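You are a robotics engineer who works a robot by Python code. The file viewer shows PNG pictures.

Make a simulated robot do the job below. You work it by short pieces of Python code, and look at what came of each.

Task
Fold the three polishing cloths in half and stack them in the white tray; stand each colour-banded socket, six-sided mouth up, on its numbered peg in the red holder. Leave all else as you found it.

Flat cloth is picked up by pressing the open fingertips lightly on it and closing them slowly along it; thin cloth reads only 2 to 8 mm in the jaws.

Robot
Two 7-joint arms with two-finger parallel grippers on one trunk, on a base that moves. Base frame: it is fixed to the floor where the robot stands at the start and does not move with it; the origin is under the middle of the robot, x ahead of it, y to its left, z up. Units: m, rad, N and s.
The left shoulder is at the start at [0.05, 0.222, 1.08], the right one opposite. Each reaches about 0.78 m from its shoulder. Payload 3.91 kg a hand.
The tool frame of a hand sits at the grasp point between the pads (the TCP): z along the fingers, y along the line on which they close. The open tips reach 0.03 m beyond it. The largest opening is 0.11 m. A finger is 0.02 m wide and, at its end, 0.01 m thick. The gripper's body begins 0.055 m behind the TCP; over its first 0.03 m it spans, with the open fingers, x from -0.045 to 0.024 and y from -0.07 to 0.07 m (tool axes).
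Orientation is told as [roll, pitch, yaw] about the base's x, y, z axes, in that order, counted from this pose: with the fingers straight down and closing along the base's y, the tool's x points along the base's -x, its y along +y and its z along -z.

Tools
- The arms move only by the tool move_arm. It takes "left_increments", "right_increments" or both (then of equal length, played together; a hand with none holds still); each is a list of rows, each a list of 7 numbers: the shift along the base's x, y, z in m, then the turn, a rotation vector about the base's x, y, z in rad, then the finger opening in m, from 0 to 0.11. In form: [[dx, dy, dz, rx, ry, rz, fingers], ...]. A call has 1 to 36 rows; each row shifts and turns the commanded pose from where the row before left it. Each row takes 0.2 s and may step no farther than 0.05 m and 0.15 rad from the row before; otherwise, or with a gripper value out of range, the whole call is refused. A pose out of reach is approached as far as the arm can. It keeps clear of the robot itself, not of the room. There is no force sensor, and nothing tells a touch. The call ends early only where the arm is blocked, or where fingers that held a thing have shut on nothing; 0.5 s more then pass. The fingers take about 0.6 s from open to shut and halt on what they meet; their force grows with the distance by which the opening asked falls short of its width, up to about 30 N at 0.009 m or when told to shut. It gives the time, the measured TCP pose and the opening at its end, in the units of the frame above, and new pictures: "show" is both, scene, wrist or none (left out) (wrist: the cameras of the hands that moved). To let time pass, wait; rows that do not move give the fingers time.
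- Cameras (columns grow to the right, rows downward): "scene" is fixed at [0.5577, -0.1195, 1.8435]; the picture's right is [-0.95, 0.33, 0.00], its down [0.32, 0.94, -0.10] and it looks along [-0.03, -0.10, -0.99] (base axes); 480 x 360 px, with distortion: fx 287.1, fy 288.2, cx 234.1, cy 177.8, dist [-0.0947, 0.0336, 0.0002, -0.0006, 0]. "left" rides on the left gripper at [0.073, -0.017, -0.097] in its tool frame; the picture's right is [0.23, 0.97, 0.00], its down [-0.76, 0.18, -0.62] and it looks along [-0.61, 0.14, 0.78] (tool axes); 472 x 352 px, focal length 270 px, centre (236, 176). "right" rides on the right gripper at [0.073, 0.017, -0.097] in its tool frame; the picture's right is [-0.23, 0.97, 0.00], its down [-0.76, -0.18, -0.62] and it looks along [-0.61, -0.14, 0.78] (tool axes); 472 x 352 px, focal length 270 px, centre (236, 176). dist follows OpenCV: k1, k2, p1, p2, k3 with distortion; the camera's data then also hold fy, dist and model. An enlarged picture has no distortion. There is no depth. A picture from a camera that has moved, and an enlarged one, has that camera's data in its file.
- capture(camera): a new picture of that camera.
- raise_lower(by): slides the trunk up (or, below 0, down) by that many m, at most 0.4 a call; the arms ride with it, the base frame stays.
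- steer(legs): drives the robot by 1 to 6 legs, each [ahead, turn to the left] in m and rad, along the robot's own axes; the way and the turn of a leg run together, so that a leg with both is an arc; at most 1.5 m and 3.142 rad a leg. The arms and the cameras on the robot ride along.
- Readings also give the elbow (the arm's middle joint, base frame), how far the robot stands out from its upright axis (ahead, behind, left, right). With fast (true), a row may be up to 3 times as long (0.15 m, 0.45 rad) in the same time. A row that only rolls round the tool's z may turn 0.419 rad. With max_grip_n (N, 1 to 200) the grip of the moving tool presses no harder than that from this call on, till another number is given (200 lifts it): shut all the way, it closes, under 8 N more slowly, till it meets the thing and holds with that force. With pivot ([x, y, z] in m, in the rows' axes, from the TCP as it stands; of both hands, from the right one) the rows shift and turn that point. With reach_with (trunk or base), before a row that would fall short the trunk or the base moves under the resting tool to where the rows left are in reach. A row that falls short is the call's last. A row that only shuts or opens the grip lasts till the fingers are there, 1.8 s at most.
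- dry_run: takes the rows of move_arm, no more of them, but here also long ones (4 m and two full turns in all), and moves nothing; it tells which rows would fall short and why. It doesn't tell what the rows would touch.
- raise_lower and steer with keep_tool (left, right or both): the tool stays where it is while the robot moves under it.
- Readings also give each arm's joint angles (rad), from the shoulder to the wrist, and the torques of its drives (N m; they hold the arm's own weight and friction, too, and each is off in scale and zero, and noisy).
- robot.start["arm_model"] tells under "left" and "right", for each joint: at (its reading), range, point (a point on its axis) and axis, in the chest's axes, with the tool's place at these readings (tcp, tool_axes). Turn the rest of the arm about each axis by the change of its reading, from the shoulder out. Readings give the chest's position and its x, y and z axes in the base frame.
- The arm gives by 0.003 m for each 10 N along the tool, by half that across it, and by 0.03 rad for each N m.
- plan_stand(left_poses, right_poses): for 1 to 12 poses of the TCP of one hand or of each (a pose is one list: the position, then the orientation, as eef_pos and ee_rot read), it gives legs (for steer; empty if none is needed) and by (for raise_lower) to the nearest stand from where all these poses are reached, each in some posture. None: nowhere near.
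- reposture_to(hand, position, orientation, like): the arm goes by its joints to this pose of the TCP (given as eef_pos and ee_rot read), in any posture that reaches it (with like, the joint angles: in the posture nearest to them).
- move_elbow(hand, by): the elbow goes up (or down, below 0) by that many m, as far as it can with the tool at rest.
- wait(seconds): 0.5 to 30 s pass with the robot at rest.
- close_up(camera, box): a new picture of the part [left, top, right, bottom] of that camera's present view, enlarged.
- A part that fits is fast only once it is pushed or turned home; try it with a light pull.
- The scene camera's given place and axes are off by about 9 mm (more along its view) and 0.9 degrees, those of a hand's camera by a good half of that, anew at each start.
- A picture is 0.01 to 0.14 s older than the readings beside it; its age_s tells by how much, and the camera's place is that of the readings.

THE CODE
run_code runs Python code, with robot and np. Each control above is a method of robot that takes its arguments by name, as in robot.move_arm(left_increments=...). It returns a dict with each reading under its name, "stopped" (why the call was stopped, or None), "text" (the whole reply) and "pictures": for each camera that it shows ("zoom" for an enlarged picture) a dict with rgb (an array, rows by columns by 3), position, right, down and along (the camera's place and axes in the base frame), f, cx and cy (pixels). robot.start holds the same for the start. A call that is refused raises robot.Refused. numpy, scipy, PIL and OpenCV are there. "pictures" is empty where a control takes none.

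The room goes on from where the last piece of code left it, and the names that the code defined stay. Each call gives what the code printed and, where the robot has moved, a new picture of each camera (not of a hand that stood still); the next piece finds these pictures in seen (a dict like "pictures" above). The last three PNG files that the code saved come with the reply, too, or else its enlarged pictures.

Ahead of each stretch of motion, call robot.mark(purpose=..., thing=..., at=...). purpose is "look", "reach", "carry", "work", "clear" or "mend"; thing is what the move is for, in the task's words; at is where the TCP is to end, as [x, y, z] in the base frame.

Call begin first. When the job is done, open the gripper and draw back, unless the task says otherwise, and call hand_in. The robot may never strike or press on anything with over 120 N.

Request:
begin()

```text
The code runs in /workdir/runs/start0.
clock: 0.0
left_eef_pos: [0.4651, 0.0013, 0.9627]
left_ee_rot: [0.0, 0.0, -0.002]
left_gripper_width: 0.1102
left_joint angles: [1.67, 0.194, -1.464, 1.388, -1.497, 1.712, -1.939]
left_joint torques: [13.67, -1.3, 8.08, 0.06, -0.07, -0.02, 0.04]
left_elbow: [0.344, 0.26, 1.111]
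right_eef_pos: [0.3599, -0.2958, 1.061]
right_ee_rot: [0.0, 0.0, -0.005]
right_gripper_width: 0.1102
right_joint angles: [-0.312, 2.189, 0.606, 1.95, -0.948, 1.543, -2.484]
right_joint torques: [7.36, 5.93, 4.65, -3.22, 0.03, 0.04, -0.06]
right_elbow: [0.121, -0.458, 1.247]
trunk travel left (down, up): [-0.322, 0.161]
robot x, y, heading: [-0.0008, -0.0002, 0.003]
stands out: [0.51, 0.29, 0.32, 0.53]
chest position: [0.0, -0.0, 1.0796]
chest axes: [[1.0, 0.0, 0.0], [0.0, 1.0, 0.0], [0.0, 0.0, 1.0]]
at 0 s; pictures: scene, right, left
```

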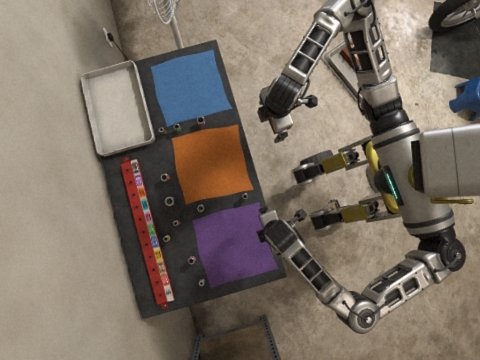

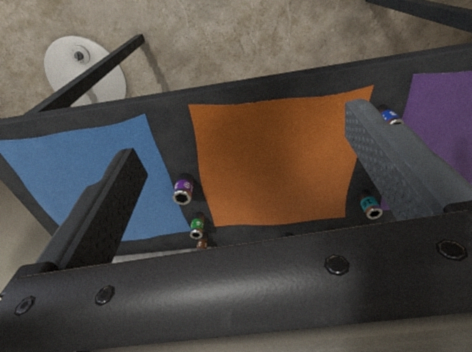

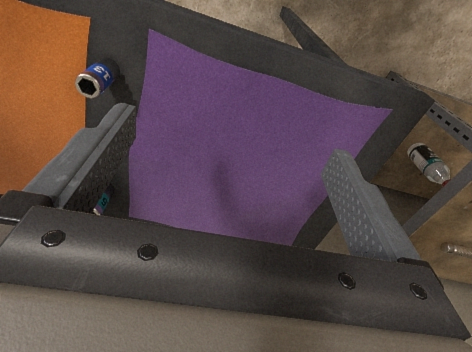

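```python
from PIL import Image
import json
print(robot.start.keys())
for k,v in robot.start['pictures'].items():
    print(k,{a:(b if a!='rgb' else b.shape) for a,b in v.items()})
print(robot.start['arm_model'])
r=robot.close_up(camera='scene',box=[70,30,300,330])
print(r['text'])
z=r['pictures']['zoom'];print({a:(b if a!='rgb' else b.shape) for a,b in z.items()})
Image.fromarray(z['rgb']).save('z0.png')
r=robot.close_up(camera='scene',box=[110,150,220,235]); z1=r['pictures']['zoom']
Image.fromarray(z1['rgb']).save('z1.png')
r=robot.close_up(camera='scene',box=[120,225,230,310]); z2=r['pictures']['zoom']
Image.fromarray(z2['rgb']).save('z2.png')
```

```text
dict_keys(['stopped', 'text', 'clock', 'left_eef_pos', 'left_ee_rot', 'left_gripper_width', 'left_joint angles', 'left_joint torques', 'left_elbow', 'right_eef_pos', 'right_ee_rot', 'right_gripper_width', 'right_joint angles', 'right_joint torques', 'right_elbow', 'trunk travel left (down, up)', 'robot x, y, heading', 'stands out', 'chest position', 'chest axes', 'pictures', 'arm_model'])
scene {'position': array([ 0.5577, -0.1195,  1.8435]), 'right': array([-0.9454,  0.326 ,  0.    ]), 'down': array([ 0.3243,  0.9406, -0.1008]), 'along': array([-0.0329, -0.0953, -0.9949]), 'f': 287.1, 'cx': 234.1, 'cy': 177.8, 'fy': 288.2, 'dist': array([-0.0947,  0.0336,  0.0002, -0.0006,  0.    ]), 'model': 'radial', 'age_s': 0.099, 'rgb': (360, 480, 3)}
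right {'position': array([ 0.2883, -0.2786,  1.1587]), 'right': array([0.2305, 0.9731, 0.0024]), 'down': array([ 0.7605, -0.1818,  0.6233]), 'along': array([ 0.6069, -0.1418, -0.782 ]), 'f': 270.2, 'cx': 236.0, 'cy': 176.0, 'age_s': 0.028, 'rgb': (352, 472, 3)}
left {'position': array([ 0.3919, -0.0152,  1.0601]), 'right': array([-0.2272,  0.9739,  0.0022]), 'down': array([0.7605, 0.176 , 0.6251]), 'along': array([ 0.6084,  0.1436, -0.7806]), 'f': 270.2, 'cx': 236.0, 'cy': 176.0, 'age_s': 0.048, 'rgb': (352, 472, 3)}
{'left': {'at': [1.66993, 0.19373, -1.46503, 1.38754, -1.49802, 1.7113, -1.93889], 'range': [[-1.15192, 2.96706], [-0.40143, 2.56563], [-2.56563, 2.56563], [0.03491, 2.51327], [-2.86234, 2.86234], [-2.00713, 2.00713], [-3.00197, 3.00197]], 'point': [[0.05, 0.1578, 0.0], [0.05, 0.2222, 0.0], [0.1372, 0.2394, 0.0087], [0.3442, 0.26, 0.0314], [0.3955, 0.1822, 0.0457], [0.465, 0.0011, 0.0731], [0.465, 0.0012, 0.0181]], 'axis': [[0.0, -1.0, 0.0], [-0.099, 0.0, 0.9951], [-0.9765, -0.1925, -0.0971], [0.1187, -0.1036, -0.9875], [-0.355, 0.9244, -0.1397], [0.9335, 0.3586, 0.001], [-0.0008, -0.0007, 1.0]], 'slides': [False, False, False, False, False, False, False], 'tcp': [0.4651, 0.0013, -0.1169], 'tool_axes': [[-1.0, 0.0014, -0.0008], [0.0014, 1.0, 0.0007], [0.0008, 0.0007, -1.0]]}, 'right': {'at': [-0.31172, 2.18847, 0.60545, 1.94988, -0.94824, 1.5427, -2.48325], 'range': [[-1.15192, 2.96706], [-0.40143, 2.56563], [-2.56563, 2.56563], [0.03491, 2.51327], [-2.86234, 2.86234], [-2.00713, 2.00713], [-3.00197, 3.00197]], 'point': [[0.05, -0.1578, 0.0], [0.05, -0.2222, 0.0], [0.0659, -0.295, 0.0492], [0.1213, -0.4583, 0.1679], [0.2046, -0.4149, 0.1769], [0.36, -0.2959, 0.1714], [0.36, -0.2958, 0.1164]], 'axis': [[0.0, -1.0, 0.0], [-0.9518, 0.0, 0.3066], [0.1776, -0.8152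, 0.5513], [-0.3362, 0.4762, 0.8125], [0.7935, 0.608, -0.028], [-0.6082, 0.7938, 0.0007], [-0.0004, 0.0006, -1.0]], 'slides': [False, False, False, False, False, False, False], 'tcp': [0.3599, -0.2958, -0.0186], 'tool_axes': [[-1.0, 0.0046, 0.0004], [0.0046, 1.0, 0.0006], [-0.0004, 0.0006, -1.0]]}}
1.14 times; it has an f, cx and cy of its own
{'position': array([ 0.5577, -0.1195,  1.8435]), 'right': array([-0.9454,  0.326 ,  0.    ]), 'down': array([ 0.3243,  0.9406, -0.1008]), 'along': array([-0.0329, -0.0953, -0.9949]), 'f': 328.1, 'cx': 299.4, 'cy': 176.5, 'age_s': 0.099, 'rgb': (358, 480, 3)}
at 0 s; pictures: z0.png, z1.png, z2.png
```

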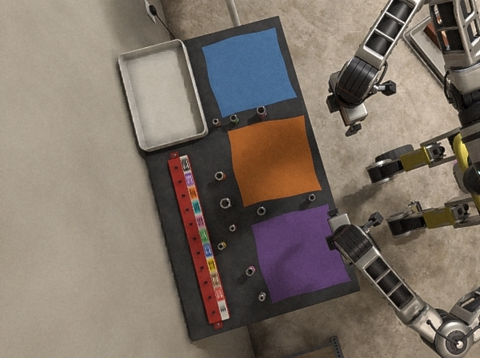

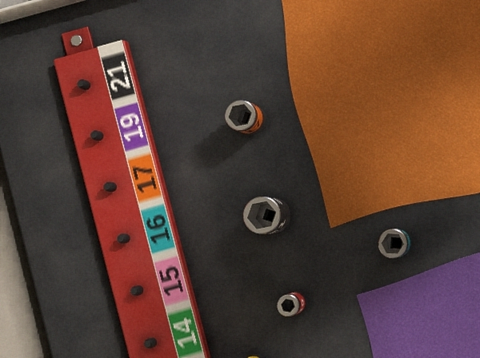

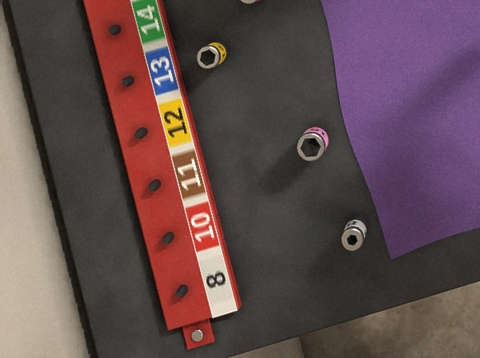

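```python
def zoom(cam,box,name=None):
    r=robot.close_up(camera=cam,box=box); z=r['pictures']['zoom']
    if name: Image.fromarray(z['rgb']).save(name)
    return z
z3=zoom('scene',[145,100,225,160],'z3.png')
z4=zoom('scene',[185,175,265,235],'z4.png')
z5=zoom('scene',[70,40,250,175],'z5.png')
print(z3['f'],z3['rgb'].shape)
```

```text
1687.7 (358, 480, 3)
at 0 s; pictures: z3.png, z4.png, z5.png
```

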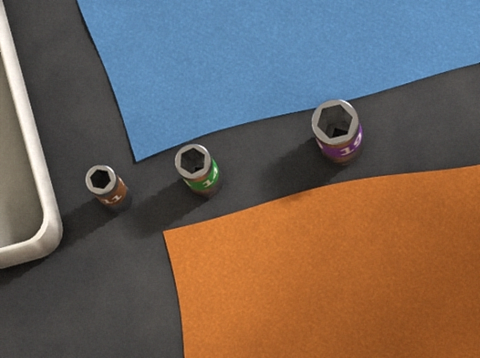

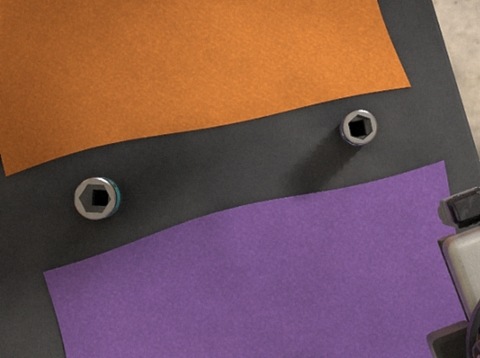

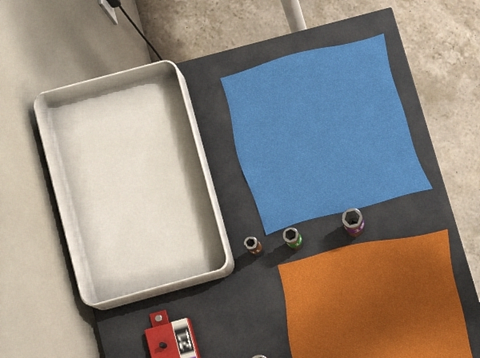

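```python
import cv2
S0=robot.start['pictures']
def up(img,s=2): return cv2.resize(img,None,fx=s,fy=s,interpolation=cv2.INTER_CUBIC)
Image.fromarray(up(S0['right']['rgb'])).save('a.png')
Image.fromarray(up(S0['left']['rgb'])).save('b.png')
Image.fromarray(up(S0['scene']['rgb'],3)).save('c.png')
```

```text
at 0 s; pictures: a.png, b.png, c.png
```

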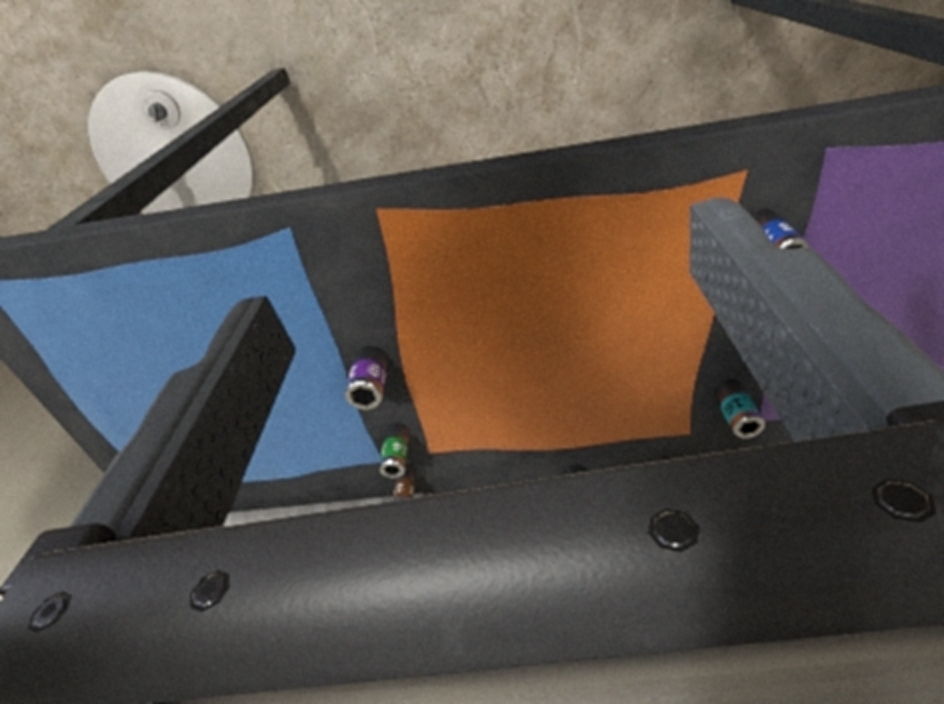

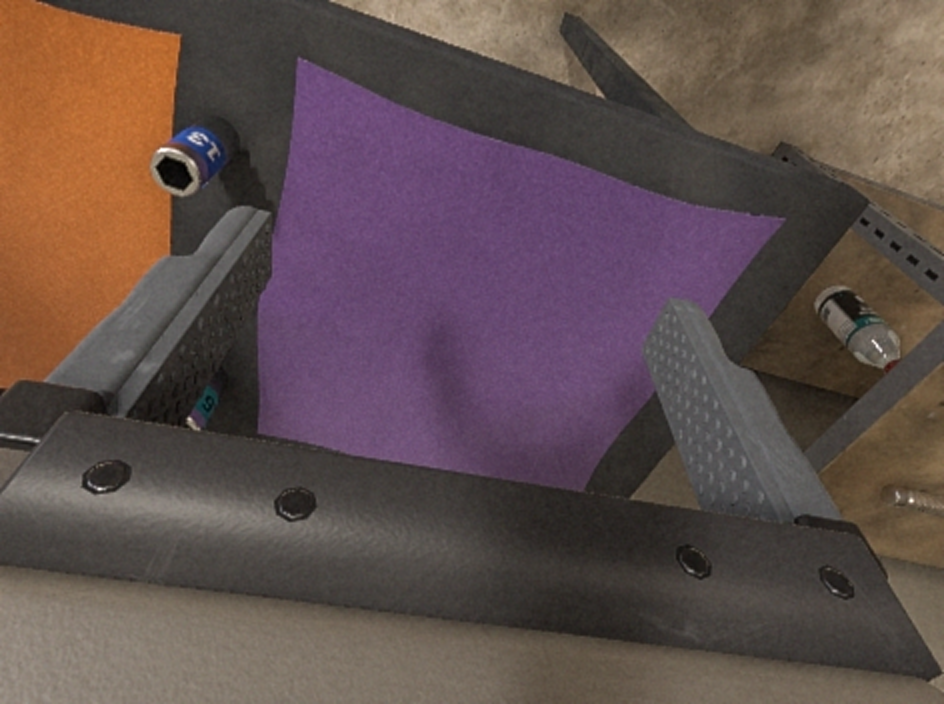

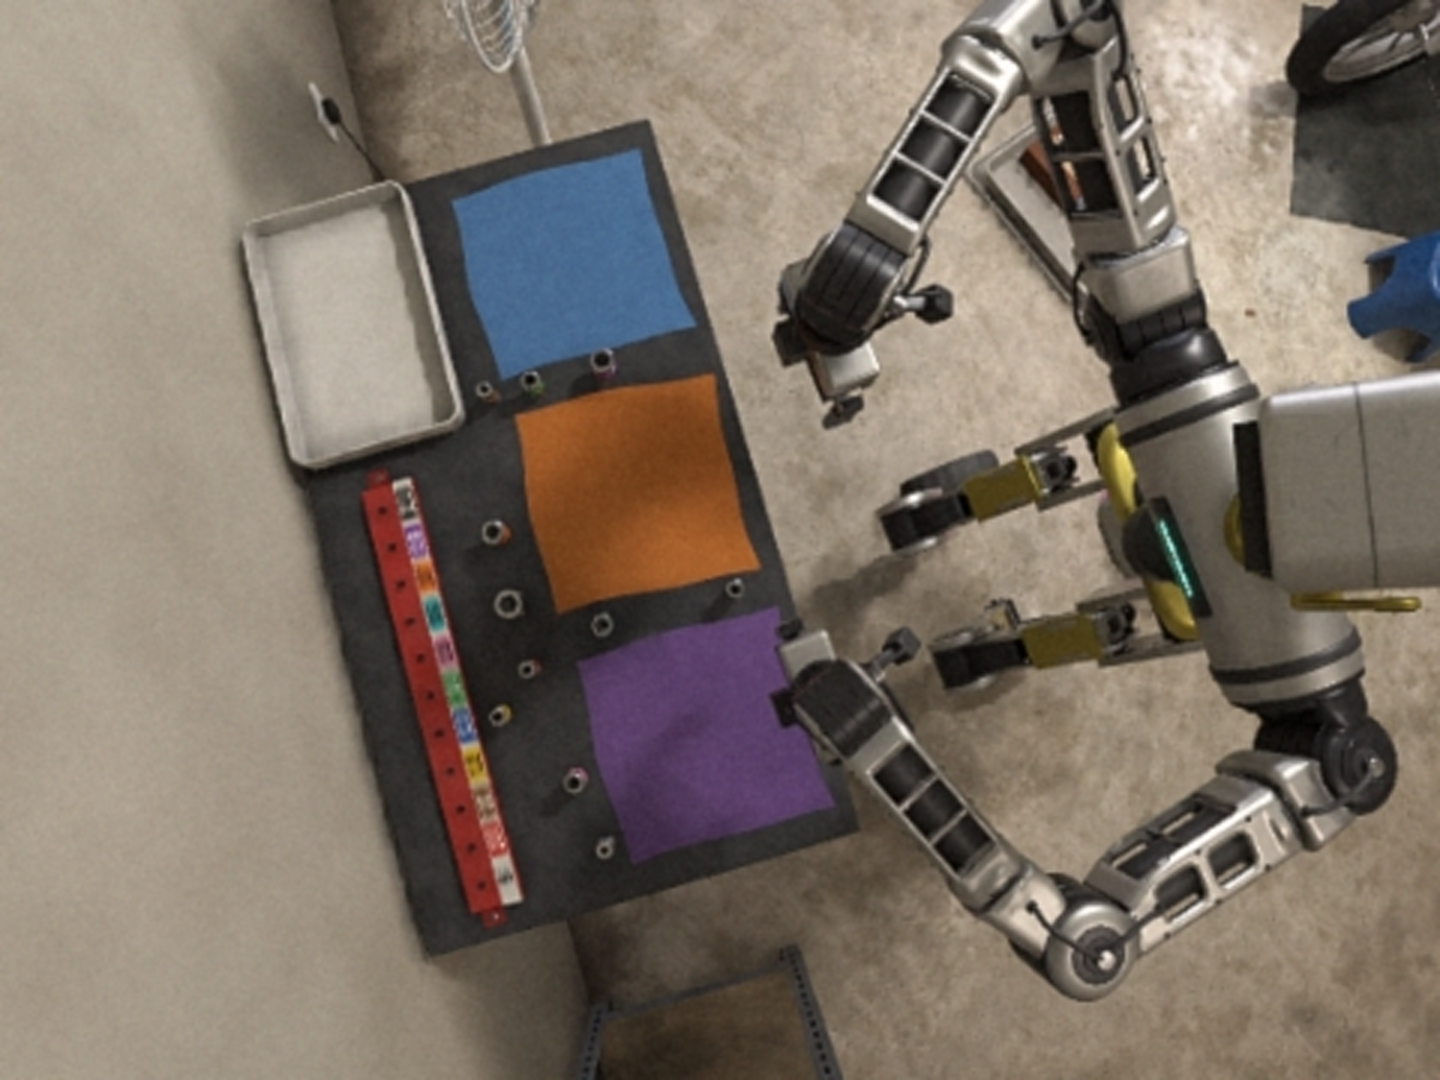

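```python
def ray(p,u,v):
    if 'dist' in p and p.get('dist') is not None:
        K=np.array([[p['f'],0,p['cx']],[0,p.get('fy',p['f']),p['cy']],[0,0,1]])
        x,y=cv2.undistortPoints(np.array([[[u,v]]],float),K,np.array(p['dist'],float))[0,0]
    else:
        x=(u-p['cx'])/p['f']; y=(v-p['cy'])/p.get('fy',p['f'])
    d=np.array(p['along'])+x*np.array(p['right'])+y*np.array(p['down'])
    return np.array(p['position'],float),d/np.linalg.norm(d)
def onz(p,u,v,z):
    o,d=ray(p,u,v); return o+d*(z-o[2])/d[2]
def proj(p,X):
    X=np.asarray(X,float)-p['position']
    x,y=X@p['right']/(X@p['along']),X@p['down']/(X@p['along'])
    if p.get('dist') is not None:
        k1,k2,p1,p2,k3=p['dist']; r2=x*x+y*y; s=1+k1*r2+k2*r2*r2+k3*r2**3
        x,y=x*s+2*p1*x*y+p2*(r2+2*x*x),y*s+p1*(r2+2*y*y)+2*p2*x*y
    return np.array([p['cx']+p['f']*x,p['cy']+p.get('fy',p['f'])*y])
def tri(rays):
    A=np.zeros((3,3));b=np.zeros(3)
    for o,d in rays:
        M=np.eye(3)-np.outer(d,d);A+=M;b+=M@o
    X=np.linalg.solve(A,b)
    return X,[np.linalg.norm((np.eye(3)-np.outer(d,d))@(X-o)) for o,d in rays]
sc,R0,L0=S0['scene'],S0['right'],S0['left']
def c3(u,v): return ((u+.5)/3-.5,(v+.5)/3-.5)
def c2(u,v): return ((u+.5)/2-.5,(v+.5)/2-.5)
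pts={'or_nearR':[(sc,c3(715,375)),(R0,c2(377,209))],
'or_nearL':[(sc,c3(759,570)),(R0,c2(747,170)),(L0,c2(181,35))],
'or_farR':[(sc,c3(516,414)),(R0,c2(430,453))],
'or_farL':[(sc,c3(558,613)),(R0,c2(690,433))],
'bl_nearL':[(sc,c3(696,325)),(R0,c2(290,228))],
'pu_nearR':[(sc,c3(779,607)),(R0,c2(827,148)),(L0,c2(299,58))],
'pu_nearL':[(sc,c3(834,806)),(L0,c2(784,218))],
's13':[(sc,c3(735,588)),(L0,c2(175,173))],
's19':[(sc,c3(602,360)),(R0,c2(364,394))],
's14':[(sc,c3(531,380)),(R0,c2(392,468))],
's16':[(sc,c3(601,625)),(R0,c2(748,426))],
}
np.set_printoptions(precision=4,suppress=True)
for k,v in pts.items():
    X,e=tri([ray(p,*uv) for p,uv in v]);print(k,X,np.round(e,4))
    if len(v)==3: print('   hands',tri([ray(p,*uv) for p,uv in v[1:]]))
```

```text
or_nearR [ 0.4412 -0.4009  0.7633] [0.0112 0.0112]
or_nearL [ 0.4646 -0.138   0.7879] [0.0205 0.0136 0.0086]
   hands (array([ 0.4582, -0.1271,  0.796 ]), [np.float64(0.000977265037966849), np.float64(0.0009772650379669102)])
or_farR [ 0.6962 -0.4296  0.7887] [0.0104 0.0104]
or_farL [ 0.7154 -0.1746  0.8024] [0.0127 0.0127]
bl_nearL [ 0.4433 -0.4781  0.7501] [0.0098 0.0098]
pu_nearR [ 0.4585 -0.0877  0.7949] [0.0198 0.0107 0.0101]
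   hands (array([ 0.455 , -0.0775,  0.7972]), [np.float64(0.0005599151221088663), np.float64(0.0005599151221090896)])
pu_nearL [0.4733 0.1408 0.8253] [0.0131 0.0131]
s13 [ 0.513  -0.1394  0.8012] [0.0078 0.0078]
s19 [ 0.5729 -0.4498  0.822 ] [0.0095 0.0095]
s14 [ 0.6615 -0.4527  0.8306] [0.0087 0.0087]
s16 [ 0.6646 -0.1427  0.848 ] [0.013 0.013]
at 0 s; pictures: none, as the robot has not moved
```

```python
from scipy.spatial.transform import Rotation as Rot
def zat(cam,u,v,w=80):
    W,H=(480,360) if cam=='scene' else (472,352)
    h=w*H/W
    l=min(max(u-w/2,0),W-w); t=min(max(v-h/2,0),H-h)
    return zoom(cam,[int(round(l)),int(round(t)),int(round(l+w)),int(round(t+h))])
def mosaic(imgs,n,name,labels=None):
    h=max(i.shape[0] for i in imgs);w=max(i.shape[1] for i in imgs)
    m=np.zeros((h*((len(imgs)+n-1)//n),w*n,3),np.uint8)
    for k,i in enumerate(imgs):
        i=i.copy()
        if labels: cv2.putText(i,str(labels[k]),(3,14),0,0.5,(255,255,0),1)
        m[k//n*h:k//n*h+i.shape[0],k%n*w:k%n*w+i.shape[1]]=i
    Image.fromarray(m).save(name)
zf={}
zf['R1']=zat('right',128,165);zf['R2']=zat('right',360,118);zf['L1']=zat('left',122,118);zf['L2']=zat('left',340,165)
def grid(img,step=50):
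    i=img.copy()
    for x in range(0,i.shape[1],step):
        cv2.line(i,(x,0),(x,5),(255,255,0),1);cv2.putText(i,str(x),(x+1,15),0,0.3,(255,255,0),1)
    for y in range(0,i.shape[0],step):
        cv2.line(i,(0,y),(5,y),(255,255,0),1);cv2.putText(i,str(y),(6,y+4),0,0.3,(255,255,0),1)
    return i
def tool_R(rpy):
    return Rot.from_euler('xyz',rpy).as_matrix()@np.diag([-1.,1,-1])
st=robot.start
ims=[]
for k,z in zf.items():
    h='right' if k[0]=='R' else 'left'
    P=np.array(st[h+'_eef_pos']);Rm=tool_R(st[h+'_ee_rot'])
    im=(255*(z['rgb']/255.)**0.6).astype(np.uint8)
    for sy in(-1,1):
        q=[proj(z,P+Rm@np.array([x,sy*y,zz])) for x,y,zz in [(-.01,.0551,0),(-.01,.0551,.03),(.01,.0551,.03),(.01,.0551,0),(.01,.0551,.03),(.01,.0651,.03),(.01,.0651,0)]]
        cv2.polylines(im,[np.array(q).round().astype(np.int32)],False,(0,255,0),1)
    ims.append(grid(im))
mosaic(ims,2,'a.png')
zb=zoom('scene',[250,80,450,260],'b.png')
```

```text
at 0 s; pictures: a.png, b.png
```

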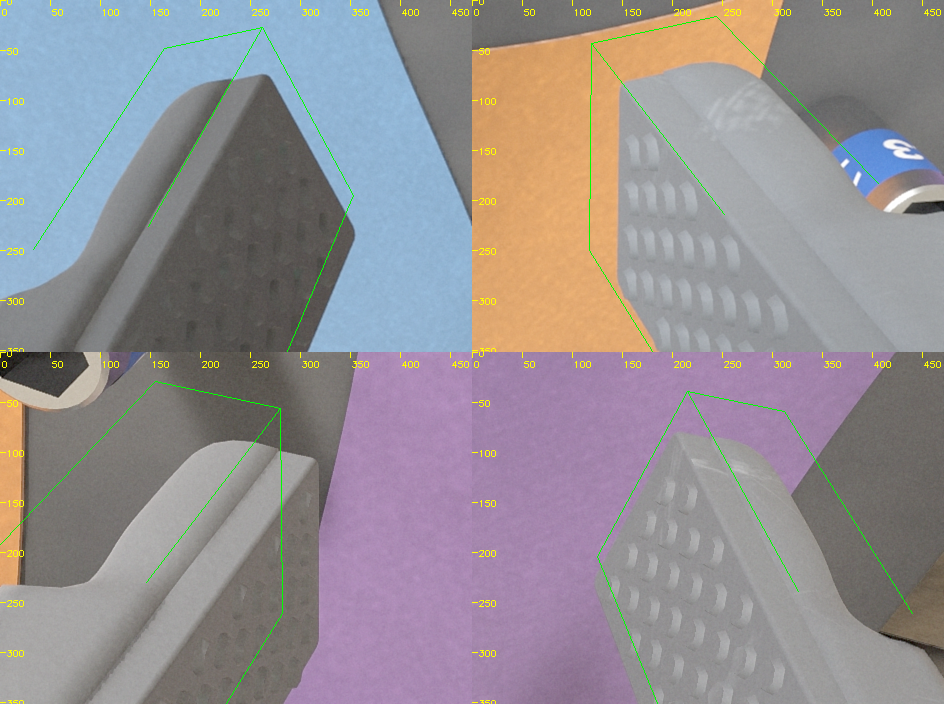

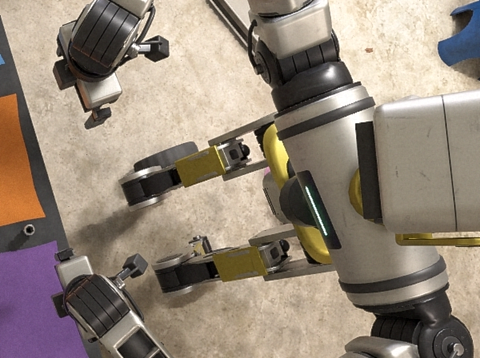

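```python
def cmask(rgb,col):
    hsv=cv2.cvtColor(cv2.GaussianBlur(rgb,(0,0),0.8),cv2.COLOR_RGB2HSV).astype(int)
    H,Sa,V=hsv[...,0],hsv[...,1],hsv[...,2]
    if col=='or': m=(H>5)&(H<22)&(Sa>130)&(V>70)
    if col=='bl': m=(H>95)&(H<115)&(Sa>65)&(V>70)
    if col=='pu': m=(H>128)&(H<160)&(Sa>55)&(V>55)
    m=m.astype(np.uint8)
    n,l,s,c=cv2.connectedComponentsWithStats(m)
    if n<2: return m
    return (l==1+np.argmax(s[1:,4])).astype(np.uint8)
def corner(cam,pic,uv,col):
    z=zat(cam,*uv)
    o,d=ray(pic,*uv); q=proj(z,o+d)
    m=cmask(z['rgb'],col)
    ys,xs=np.nonzero(m); P=np.c_[xs,ys]
    near=P[np.linalg.norm(P-q,axis=1)<40]
    dirn=q-near.mean(0);dirn/=np.linalg.norm(dirn)
    c=near[np.argmax(near@dirn)].astype(float)
    im=z['rgb'].copy();cv2.circle(im,tuple(int(a) for a in c),6,(255,255,0),1)
    x0=int(np.clip(c[0]-60,0,im.shape[1]-120));y0=int(np.clip(c[1]-60,0,im.shape[0]-120))
    return z,c,im[y0:y0+120,x0:x0+120]
cor={'or_nR':{'scene':c3(715,375),'right':c2(377,209)},
'or_nL':{'scene':c3(759,570),'right':c2(747,170),'left':c2(181,35)},
'or_fR':{'scene':c3(516,414),'right':c2(430,453)},
'or_fL':{'scene':c3(558,613),'right':c2(690,433)},
'bl_nL':{'scene':c3(696,325),'right':c2(290,228)},
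'bl_nR':{'scene':c3(641,150)},'bl_fR':{'scene':c3(452,201)},'bl_fL':{'scene':c3(500,378)},
'pu_nR':{'scene':c3(779,607),'right':c2(827,148),'left':c2(299,58)},
'pu_nL':{'scene':c3(834,806),'left':c2(784,218)},
'pu_fR':{'scene':c3(578,661)},'pu_fL':{'scene':c3(632,863)}}
OBS=[] # (name, cam, pic, uv, hand pose)
ims=[];lab=[]
def strip(z): return {k:v for k,v in z.items() if k!='rgb'}
for k,v in cor.items():
    for cam,uv in v.items():
        z,c,im=corner(cam,S0[cam],uv,k[:2])
        OBS.append((k,cam,strip(z),c));ims.append(im);lab.append(k+cam[0])
mosaic(ims,7,'a.png',lab)
```

```text
at 0 s; pictures: a.png
```

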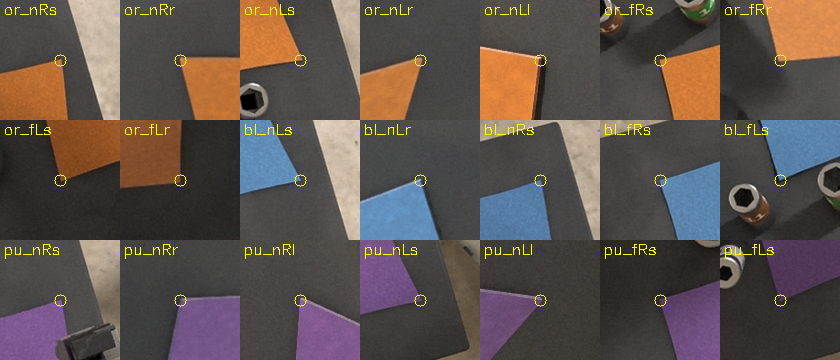

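```python
sk0={11:c3(484,389),14:c3(531,380),19:c3(602,360),17:c3(493,531),21:c3(508,604),16:c3(601,625),13:c3(735,588),10:c3(527,669),12:c3(498,715),15:c3(574,780),8:c3(604,848)}
ZS={};ims=[]
for k,uv in sk0.items():
    z=zat('scene',*uv,w=24);ZS[k]=z
    ims.append(grid(cv2.resize(z['rgb'],None,fx=1,fy=1)[:,60:420]))
    print(k,z['f'],z['rgb'].shape)
mosaic(ims,4,'a.png',['    %d'%k for k in sk0])
```

```text
11 4152.9 (358, 480, 3)
14 4152.9 (358, 480, 3)
19 4152.9 (358, 480, 3)
17 4152.9 (358, 480, 3)
21 4152.9 (358, 480, 3)
16 4152.9 (358, 480, 3)
13 4152.9 (358, 480, 3)
10 4152.9 (358, 480, 3)
12 4152.9 (358, 480, 3)
15 4152.9 (358, 480, 3)
8 4152.9 (358, 480, 3)
at 0 s; pictures: a.png
```

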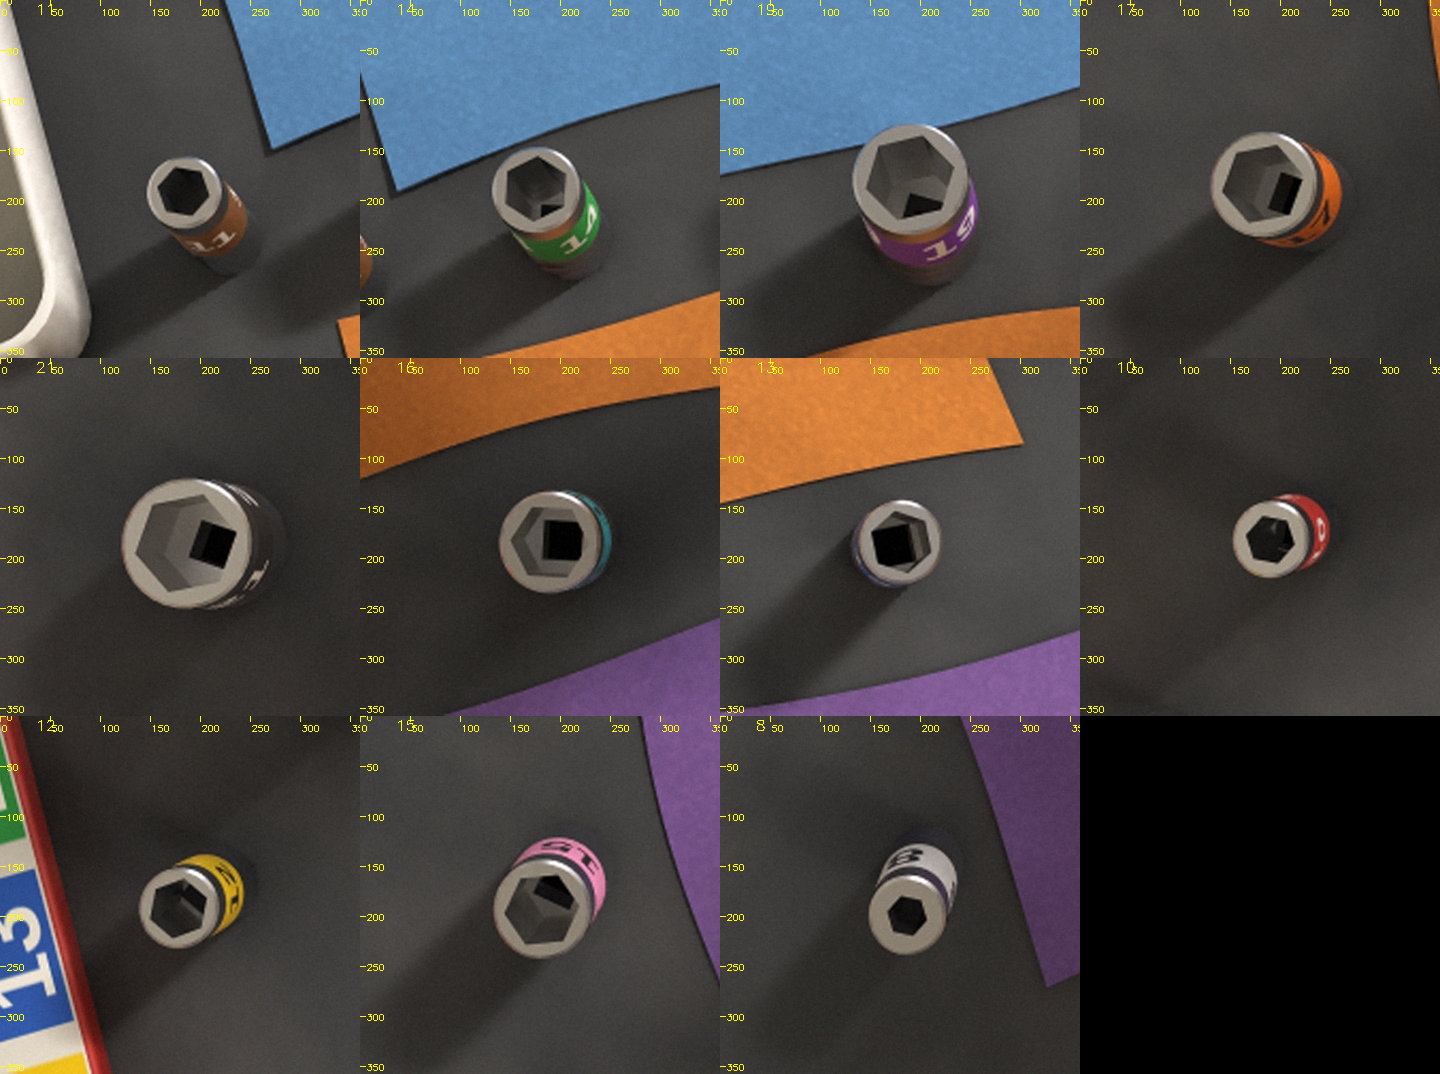

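```python
skc={11:(184,192,74),14:(176,190,86),19:(190,179,114),17:(184,185,106),21:(187,185,130),16:(190,184,102),13:(180,183,82),10:(191,181,76),12:(179,191,81),15:(182,193,97),8:(188,199,77)}
for k,(u,v,d) in skc.items(): OBS.append(('s%d'%k,'scene',strip(ZS[k]),np.array([u+60.,v])))
zh={19:zat('right',182,192,40),14:zat('right',197,228,40),16:zat('right',372,206,40),13:zat('left',96,80,60)}
mosaic([grid((255*(z['rgb']/255.)**0.7).astype(np.uint8)) for z in zh.values()],2,'a.png')
pg0={21:c3(383,511),19:c3(392,548),17:c3(401,584),16:c3(410,622),15:c3(420,659),14:c3(430,696),13:c3(440,734),12:c3(450,771),11:c3(460,809),10:c3(471,848),8:c3(481,885)}
ZP={};ims=[]
for k,uv in pg0.items():
    z=zat('scene',*uv,w=24);ZP[k]=z
    ims.append(grid((255*(z['rgb'][80:280,140:340]/255.)**0.5).astype(np.uint8).repeat(2,0).repeat(2,1)))
mosaic(ims,4,'b.png',['    %d'%k for k in pg0])
```

```text
at 0 s; pictures: a.png, b.png
```

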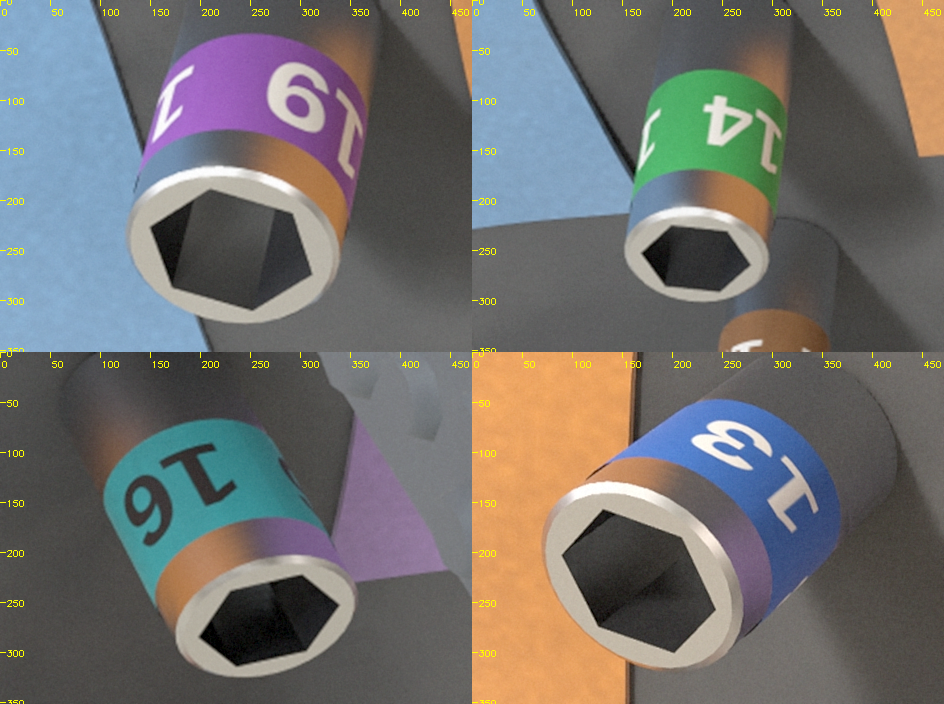

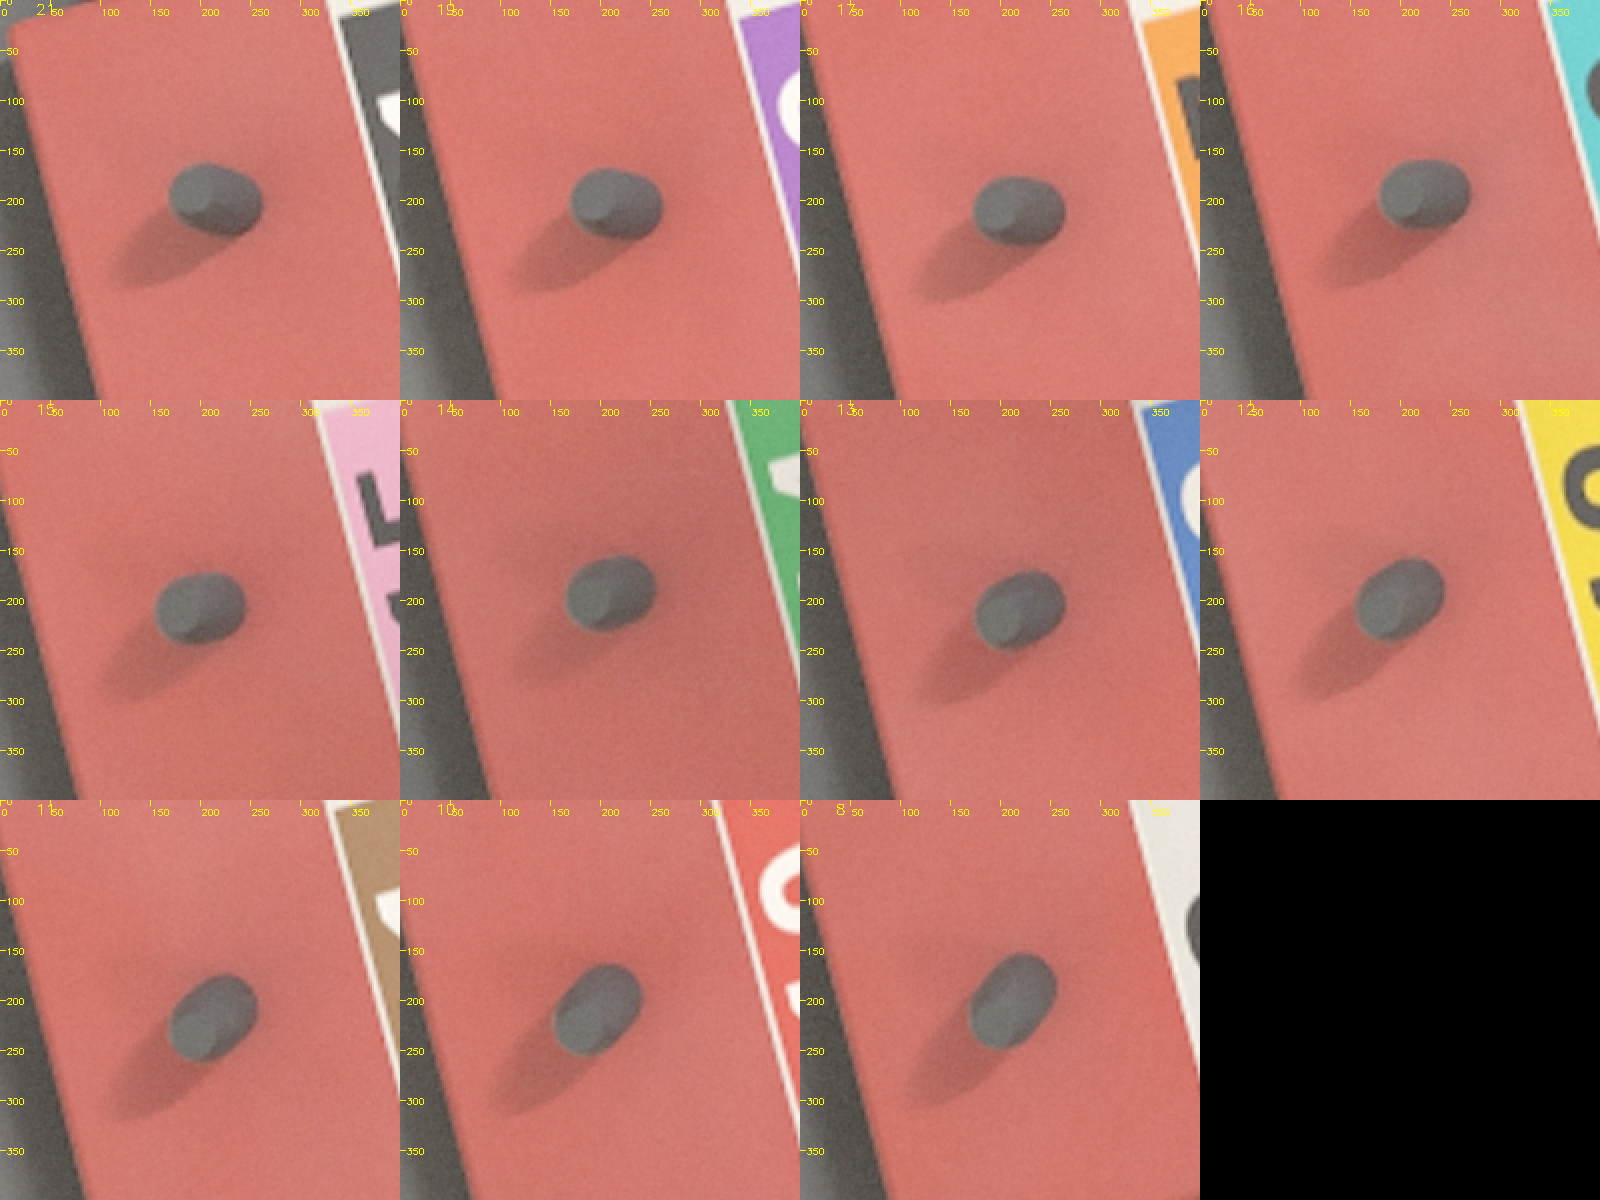

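```python
from scipy.optimize import least_squares
for k,uv in {19:(231.3,250.2),14:(224.3,258.5),16:(269.7,268.2),13:(168.2,229.5)}.items():
    OBS.append(('s%d'%k,'left' if k==13 else 'right',strip(zh[k]),np.array(uv)))
pgc={21:((191,195),(228,201)),19:((192,201),(229,205)),17:((195,211),(231,211)),16:((201,197),(237,194)),15:((178,212),(212,205)),14:((188,201),(222,190)),13:((197,220),(232,205)),12:((178,212),(211,192)),11:((193,233),(224,208)),10:((177,227),(208,197)),8:((194,221),(223,187))}
def pz(a): return np.array([140+(a[0]+.5)/2-.5,80+(a[1]+.5)/2-.5])
FO=[]
for k,sy,near,far in [('R1',-1,(268,74),(356,233)),('R2',1,(148,82),(146,277)),('L1',-1,(318,107),(318,290)),('L2',1,(205,81),(123,223))]:
    h='right' if k[0]=='R' else 'left'
    for sx,uv in((1,near),(-1,far)):
        FO.append((h,strip(zf[k]),np.array(st[h+'_eef_pos']),tool_R(st[h+'_ee_rot']),sx,sy*0.0551,np.array(uv,float)))
CAL={c:np.zeros(6) for c in('scene','left','right')}
def cal(p,cam,c=None):
    c=CAL[cam] if c is None else c
    Rm=np.c_[p['right'],p['down'],p['along']]
    U,_,Vt=np.linalg.svd(Rm);Rm=U@Vt
    R2=Rm@Rot.from_rotvec(c[3:]).as_matrix()
    q=dict(p);q['position']=np.array(p['position'])+Rm@c[:3];q['right'],q['down'],q['along']=R2.T
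    return q
def BA(verbose=True):
    names=sorted({o[0] for o in OBS if sum(x[0]==o[0] for x in OBS)>1})
    X0=[tri([ray(o[2],*o[3]) for o in OBS if o[0]==n])[0] for n in names]
    x0=np.r_[np.zeros(18),0.797,0.01,0.028,np.ravel(X0)]
    def res(x):
        C={'scene':x[:6],'left':x[6:12],'right':x[12:18]};zt,hw,tz=x[18:21];X=dict(zip(names,x[21:].reshape(-1,3)))
        r=[x[:3]/0.006,x[3:6]/0.011,x[6:9]/0.003,x[9:12]/0.006,x[12:15]/0.003,x[15:18]/0.006,[(hw-.01)/.001,(tz-.029)/.003]]
        for n,cam,p,uv in OBS:
            if n in X: r.append((proj(cal(p,cam,C[cam]),X[n])-uv)/p['f']/(0.0006 if cam=='scene' else 0.002))
        for n in names:
            if n[:2] in('or','bl','pu'): r.append([(X[n][2]-zt)/0.0005])
        for h,p,P,Rm,sx,y,uv in FO:
            r.append((proj(cal(p,h,C[h]),P+Rm@np.array([sx*hw,y,tz]))-uv)/p['f']/0.003)
        return np.concatenate(r)
    s=least_squares(res,x0);x=s.x
    sd=np.sqrt(np.diag(np.linalg.inv(s.jac.T@s.jac)))
    CAL.update({'scene':x[:6],'left':x[6:12],'right':x[12:18]})
    if verbose:
        print('cost',2*s.cost,len(s.fun)-len(x));print(CAL);print(sd[:18]);print('zt,hw,tz',x[18:21],sd[18:21])
        for n,X,d in zip(names,x[21:].reshape(-1,3),sd[21:].reshape(-1,3)): print(n,X,d)
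    return x[18]
ZT=BA()
```

```text
cost 25.155866220412538 37
{'scene': array([ 0.0036,  0.0031, -0.0061, -0.0132,  0.0205,  0.0209]), 'left': array([-0.0008, -0.0023, -0.0054, -0.0003, -0.0026, -0.0048]), 'right': array([-0.0015, -0.0024,  0.0027,  0.0079,  0.0005,  0.0024])}
[0.005  0.0045 0.0036 0.0042 0.0048 0.0027 0.0009 0.0013 0.0014 0.005
 0.0049 0.0027 0.0007 0.0011 0.0014 0.0028 0.0038 0.0025]
zt,hw,tz [0.7984 0.0093 0.0296] [0.0025 0.0002 0.0017]
bl_nL [ 0.4213 -0.4434  0.7984] [0.0012 0.0018 0.0025]
or_fL [ 0.7044 -0.1649  0.7985] [0.002  0.0012 0.0026]
or_fR [ 0.6724 -0.4126  0.7984] [0.0021 0.0018 0.0025]
or_nL [ 0.4541 -0.1302  0.7983] [0.0009 0.0009 0.0025]
or_nR [ 0.4225 -0.3784  0.7984] [0.0011 0.0015 0.0025]
pu_nL [0.469  0.1695 0.7985] [0.0011 0.0016 0.0025]
pu_nR [ 0.4508 -0.081   0.7985] [0.0009 0.0008 0.0025]
s13 [ 0.494  -0.1174  0.8453] [0.001  0.0009 0.0025]
s14 [ 0.6365 -0.434   0.8449] [0.0019 0.0018 0.0028]
s16 [ 0.6533 -0.1321  0.8465] [0.0017 0.0011 0.0029]
s19 [ 0.5477 -0.4275  0.845 ] [0.0016 0.0018 0.0027]
at 0 s; pictures: none, as the robot has not moved
```

```python
def projN(p,X):
    X=np.asarray(X,float)-p['position'];w=X@p['along']
    x,y=X@p['right']/w,X@p['down']/w
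    if p.get('dist') is not None:
        k1,k2,p1,p2,k3=p['dist']; r2=x*x+y*y; s=1+k1*r2+k2*r2*r2+k3*r2**3
        x,y=x*s+2*p1*x*y+p2*(r2+2*x*x),y*s+p1*(r2+2*y*y)+2*p2*x*y
    return p['cx']+p['f']*x,p['cy']+p.get('fy',p['f'])*y,w
def topview(pics,cam,z,xr,yr,res=0.001,step=0.05,gam=0.8):
    # picture: up = +x, right = -y
    xs=np.arange(xr[1],xr[0],-res);ys=np.arange(yr[1],yr[0],-res)
    G=np.stack(np.broadcast_arrays(xs[:,None],ys[None,:],z),-1)
    out=np.zeros(G.shape[:2]+(3,),np.uint8)
    for p in pics:
        u,v,w=projN(cal(p,cam),G);H,W=p['rgb'].shape[:2]
        ok=(u>=0)&(u<=W-1)&(v>=0)&(v<=H-1)&(w>0)
        im=cv2.remap(p['rgb'],u.astype(np.float32),v.astype(np.float32),cv2.INTER_LINEAR)
        out[ok]=im[ok]
    out=(255*(out/255.)**gam).astype(np.uint8)
    if step:
        ov=out.copy()
        for x in np.arange(np.ceil(xr[0]/step)*step,xr[1],step):
            r=int(round((xr[1]-x)/res));cv2.line(ov,(0,r),(out.shape[1],r),(0,255,255),1);cv2.putText(out,'%.2f'%x,(0,r-2),0,0.35,(255,255,0),1);cv2.putText(ov,'%.2f'%x,(0,r-2),0,0.35,(255,255,0),1)
        for y in np.arange(np.ceil(yr[0]/step)*step,yr[1],step):
            c=int(round((yr[1]-y)/res));cv2.line(ov,(c,0),(c,out.shape[0]),(0,255,255),1);cv2.putText(out,'%.2f'%y,(c+1,10),0,0.35,(255,255,0),1);cv2.putText(ov,'%.2f'%y,(c+1,10),0,0.35,(255,255,0),1)
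        out=cv2.addWeighted(out,0.75,ov,0.25,0)
    return out
tiles=[zoom('scene',[l,t,l+120,t+90]) for l in(70,180) for t in(30,105,180,245)]
Image.fromarray(topview([sc]+tiles,'scene',ZT,(0.33,1.1),(-0.8,0.3))).save('a.png')
Image.fromarray(topview([sc,zb],'scene',0.0,(-0.6,1.3),(-1.4,1.0),res=0.0025,step=0.1)).save('b.png')
Image.fromarray(np.hstack([topview([L0],'left',0.0,(0.2,1.3),(-0.3,1.0),res=0.0025,step=0.1),topview([R0],'right',0.0,(0.2,1.3),(-1.5,0.4),res=0.0025,step=0.1)])).save('c.png')
CC={}
for n,cam,p,uv in OBS:
    if cam=='scene': CC[n]=onz(cal(p,cam),*uv,ZT+(0.047 if n[0]=='s' else 0))
for n in sorted(CC): print(n,CC[n])
for k in pgc: print(k,onz(cal(ZP[k],'scene'),*pz(pgc[k][0]),ZT+0.03),onz(cal(ZP[k],'scene'),*pz(pgc[k][1]),ZT+0.015))
```

```text
bl_fL [ 0.6734 -0.4608  0.7984]
bl_fR [ 0.6589 -0.7094  0.7984]
bl_nL [ 0.4214 -0.4435  0.7984]
bl_nR [ 0.4077 -0.6928  0.7984]
or_fL [ 0.7044 -0.1652  0.7984]
or_fR [ 0.6724 -0.4127  0.7984]
or_nL [ 0.4544 -0.1303  0.7984]
or_nR [ 0.4226 -0.3782  0.7984]
pu_fL [0.7208 0.148  0.7984]
pu_fR [ 0.7021 -0.1013  0.7984]
pu_nL [0.4689 0.1693 0.7984]
pu_nR [ 0.4505 -0.0806  0.7984]
s10 [ 0.752  -0.1139  0.8454]
s11 [ 0.6922 -0.4424  0.8454]
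s12 [ 0.8023 -0.075   0.8454]
s13 [ 0.4939 -0.1175  0.8454]
s14 [ 0.6365 -0.4338  0.8454]
s15 [0.7459 0.0262 0.8454]
s16 [ 0.6533 -0.1319  0.8454]
s17 [ 0.7371 -0.2775  0.8454]
s19 [ 0.5477 -0.4273  0.8454]
s21 [ 0.7476 -0.1922  0.8454]
s8 [0.7385 0.1102 0.8454]
21 [ 0.8594 -0.3532  0.8284] [ 0.8599 -0.3544  0.8134]
19 [ 0.8628 -0.3077  0.8284] [ 0.8632 -0.3085  0.8134]
17 [ 0.8663 -0.2619  0.8284] [ 0.8667 -0.2626  0.8134]
16 [ 0.8698 -0.2162  0.8284] [ 0.8702 -0.2165  0.8134]
15 [ 0.8731 -0.1706  0.8284] [ 0.8736 -0.1708  0.8134]
14 [ 0.8767 -0.1247  0.8284] [ 0.8771 -0.1246  0.8134]
13 [ 0.8802 -0.079   0.8284] [ 0.8804 -0.0787  0.8134]
12 [ 0.8837 -0.0332  0.8284] [ 0.884  -0.0328  0.8134]
11 [0.887  0.0126 0.8284] [0.8874 0.013  0.8134]
10 [0.8906 0.0585 0.8284] [0.8909 0.059  0.8134]
8 [0.8939 0.1044 0.8284] [0.8943 0.1051 0.8134]
at 0 s; pictures: a.png, b.png, c.png
```

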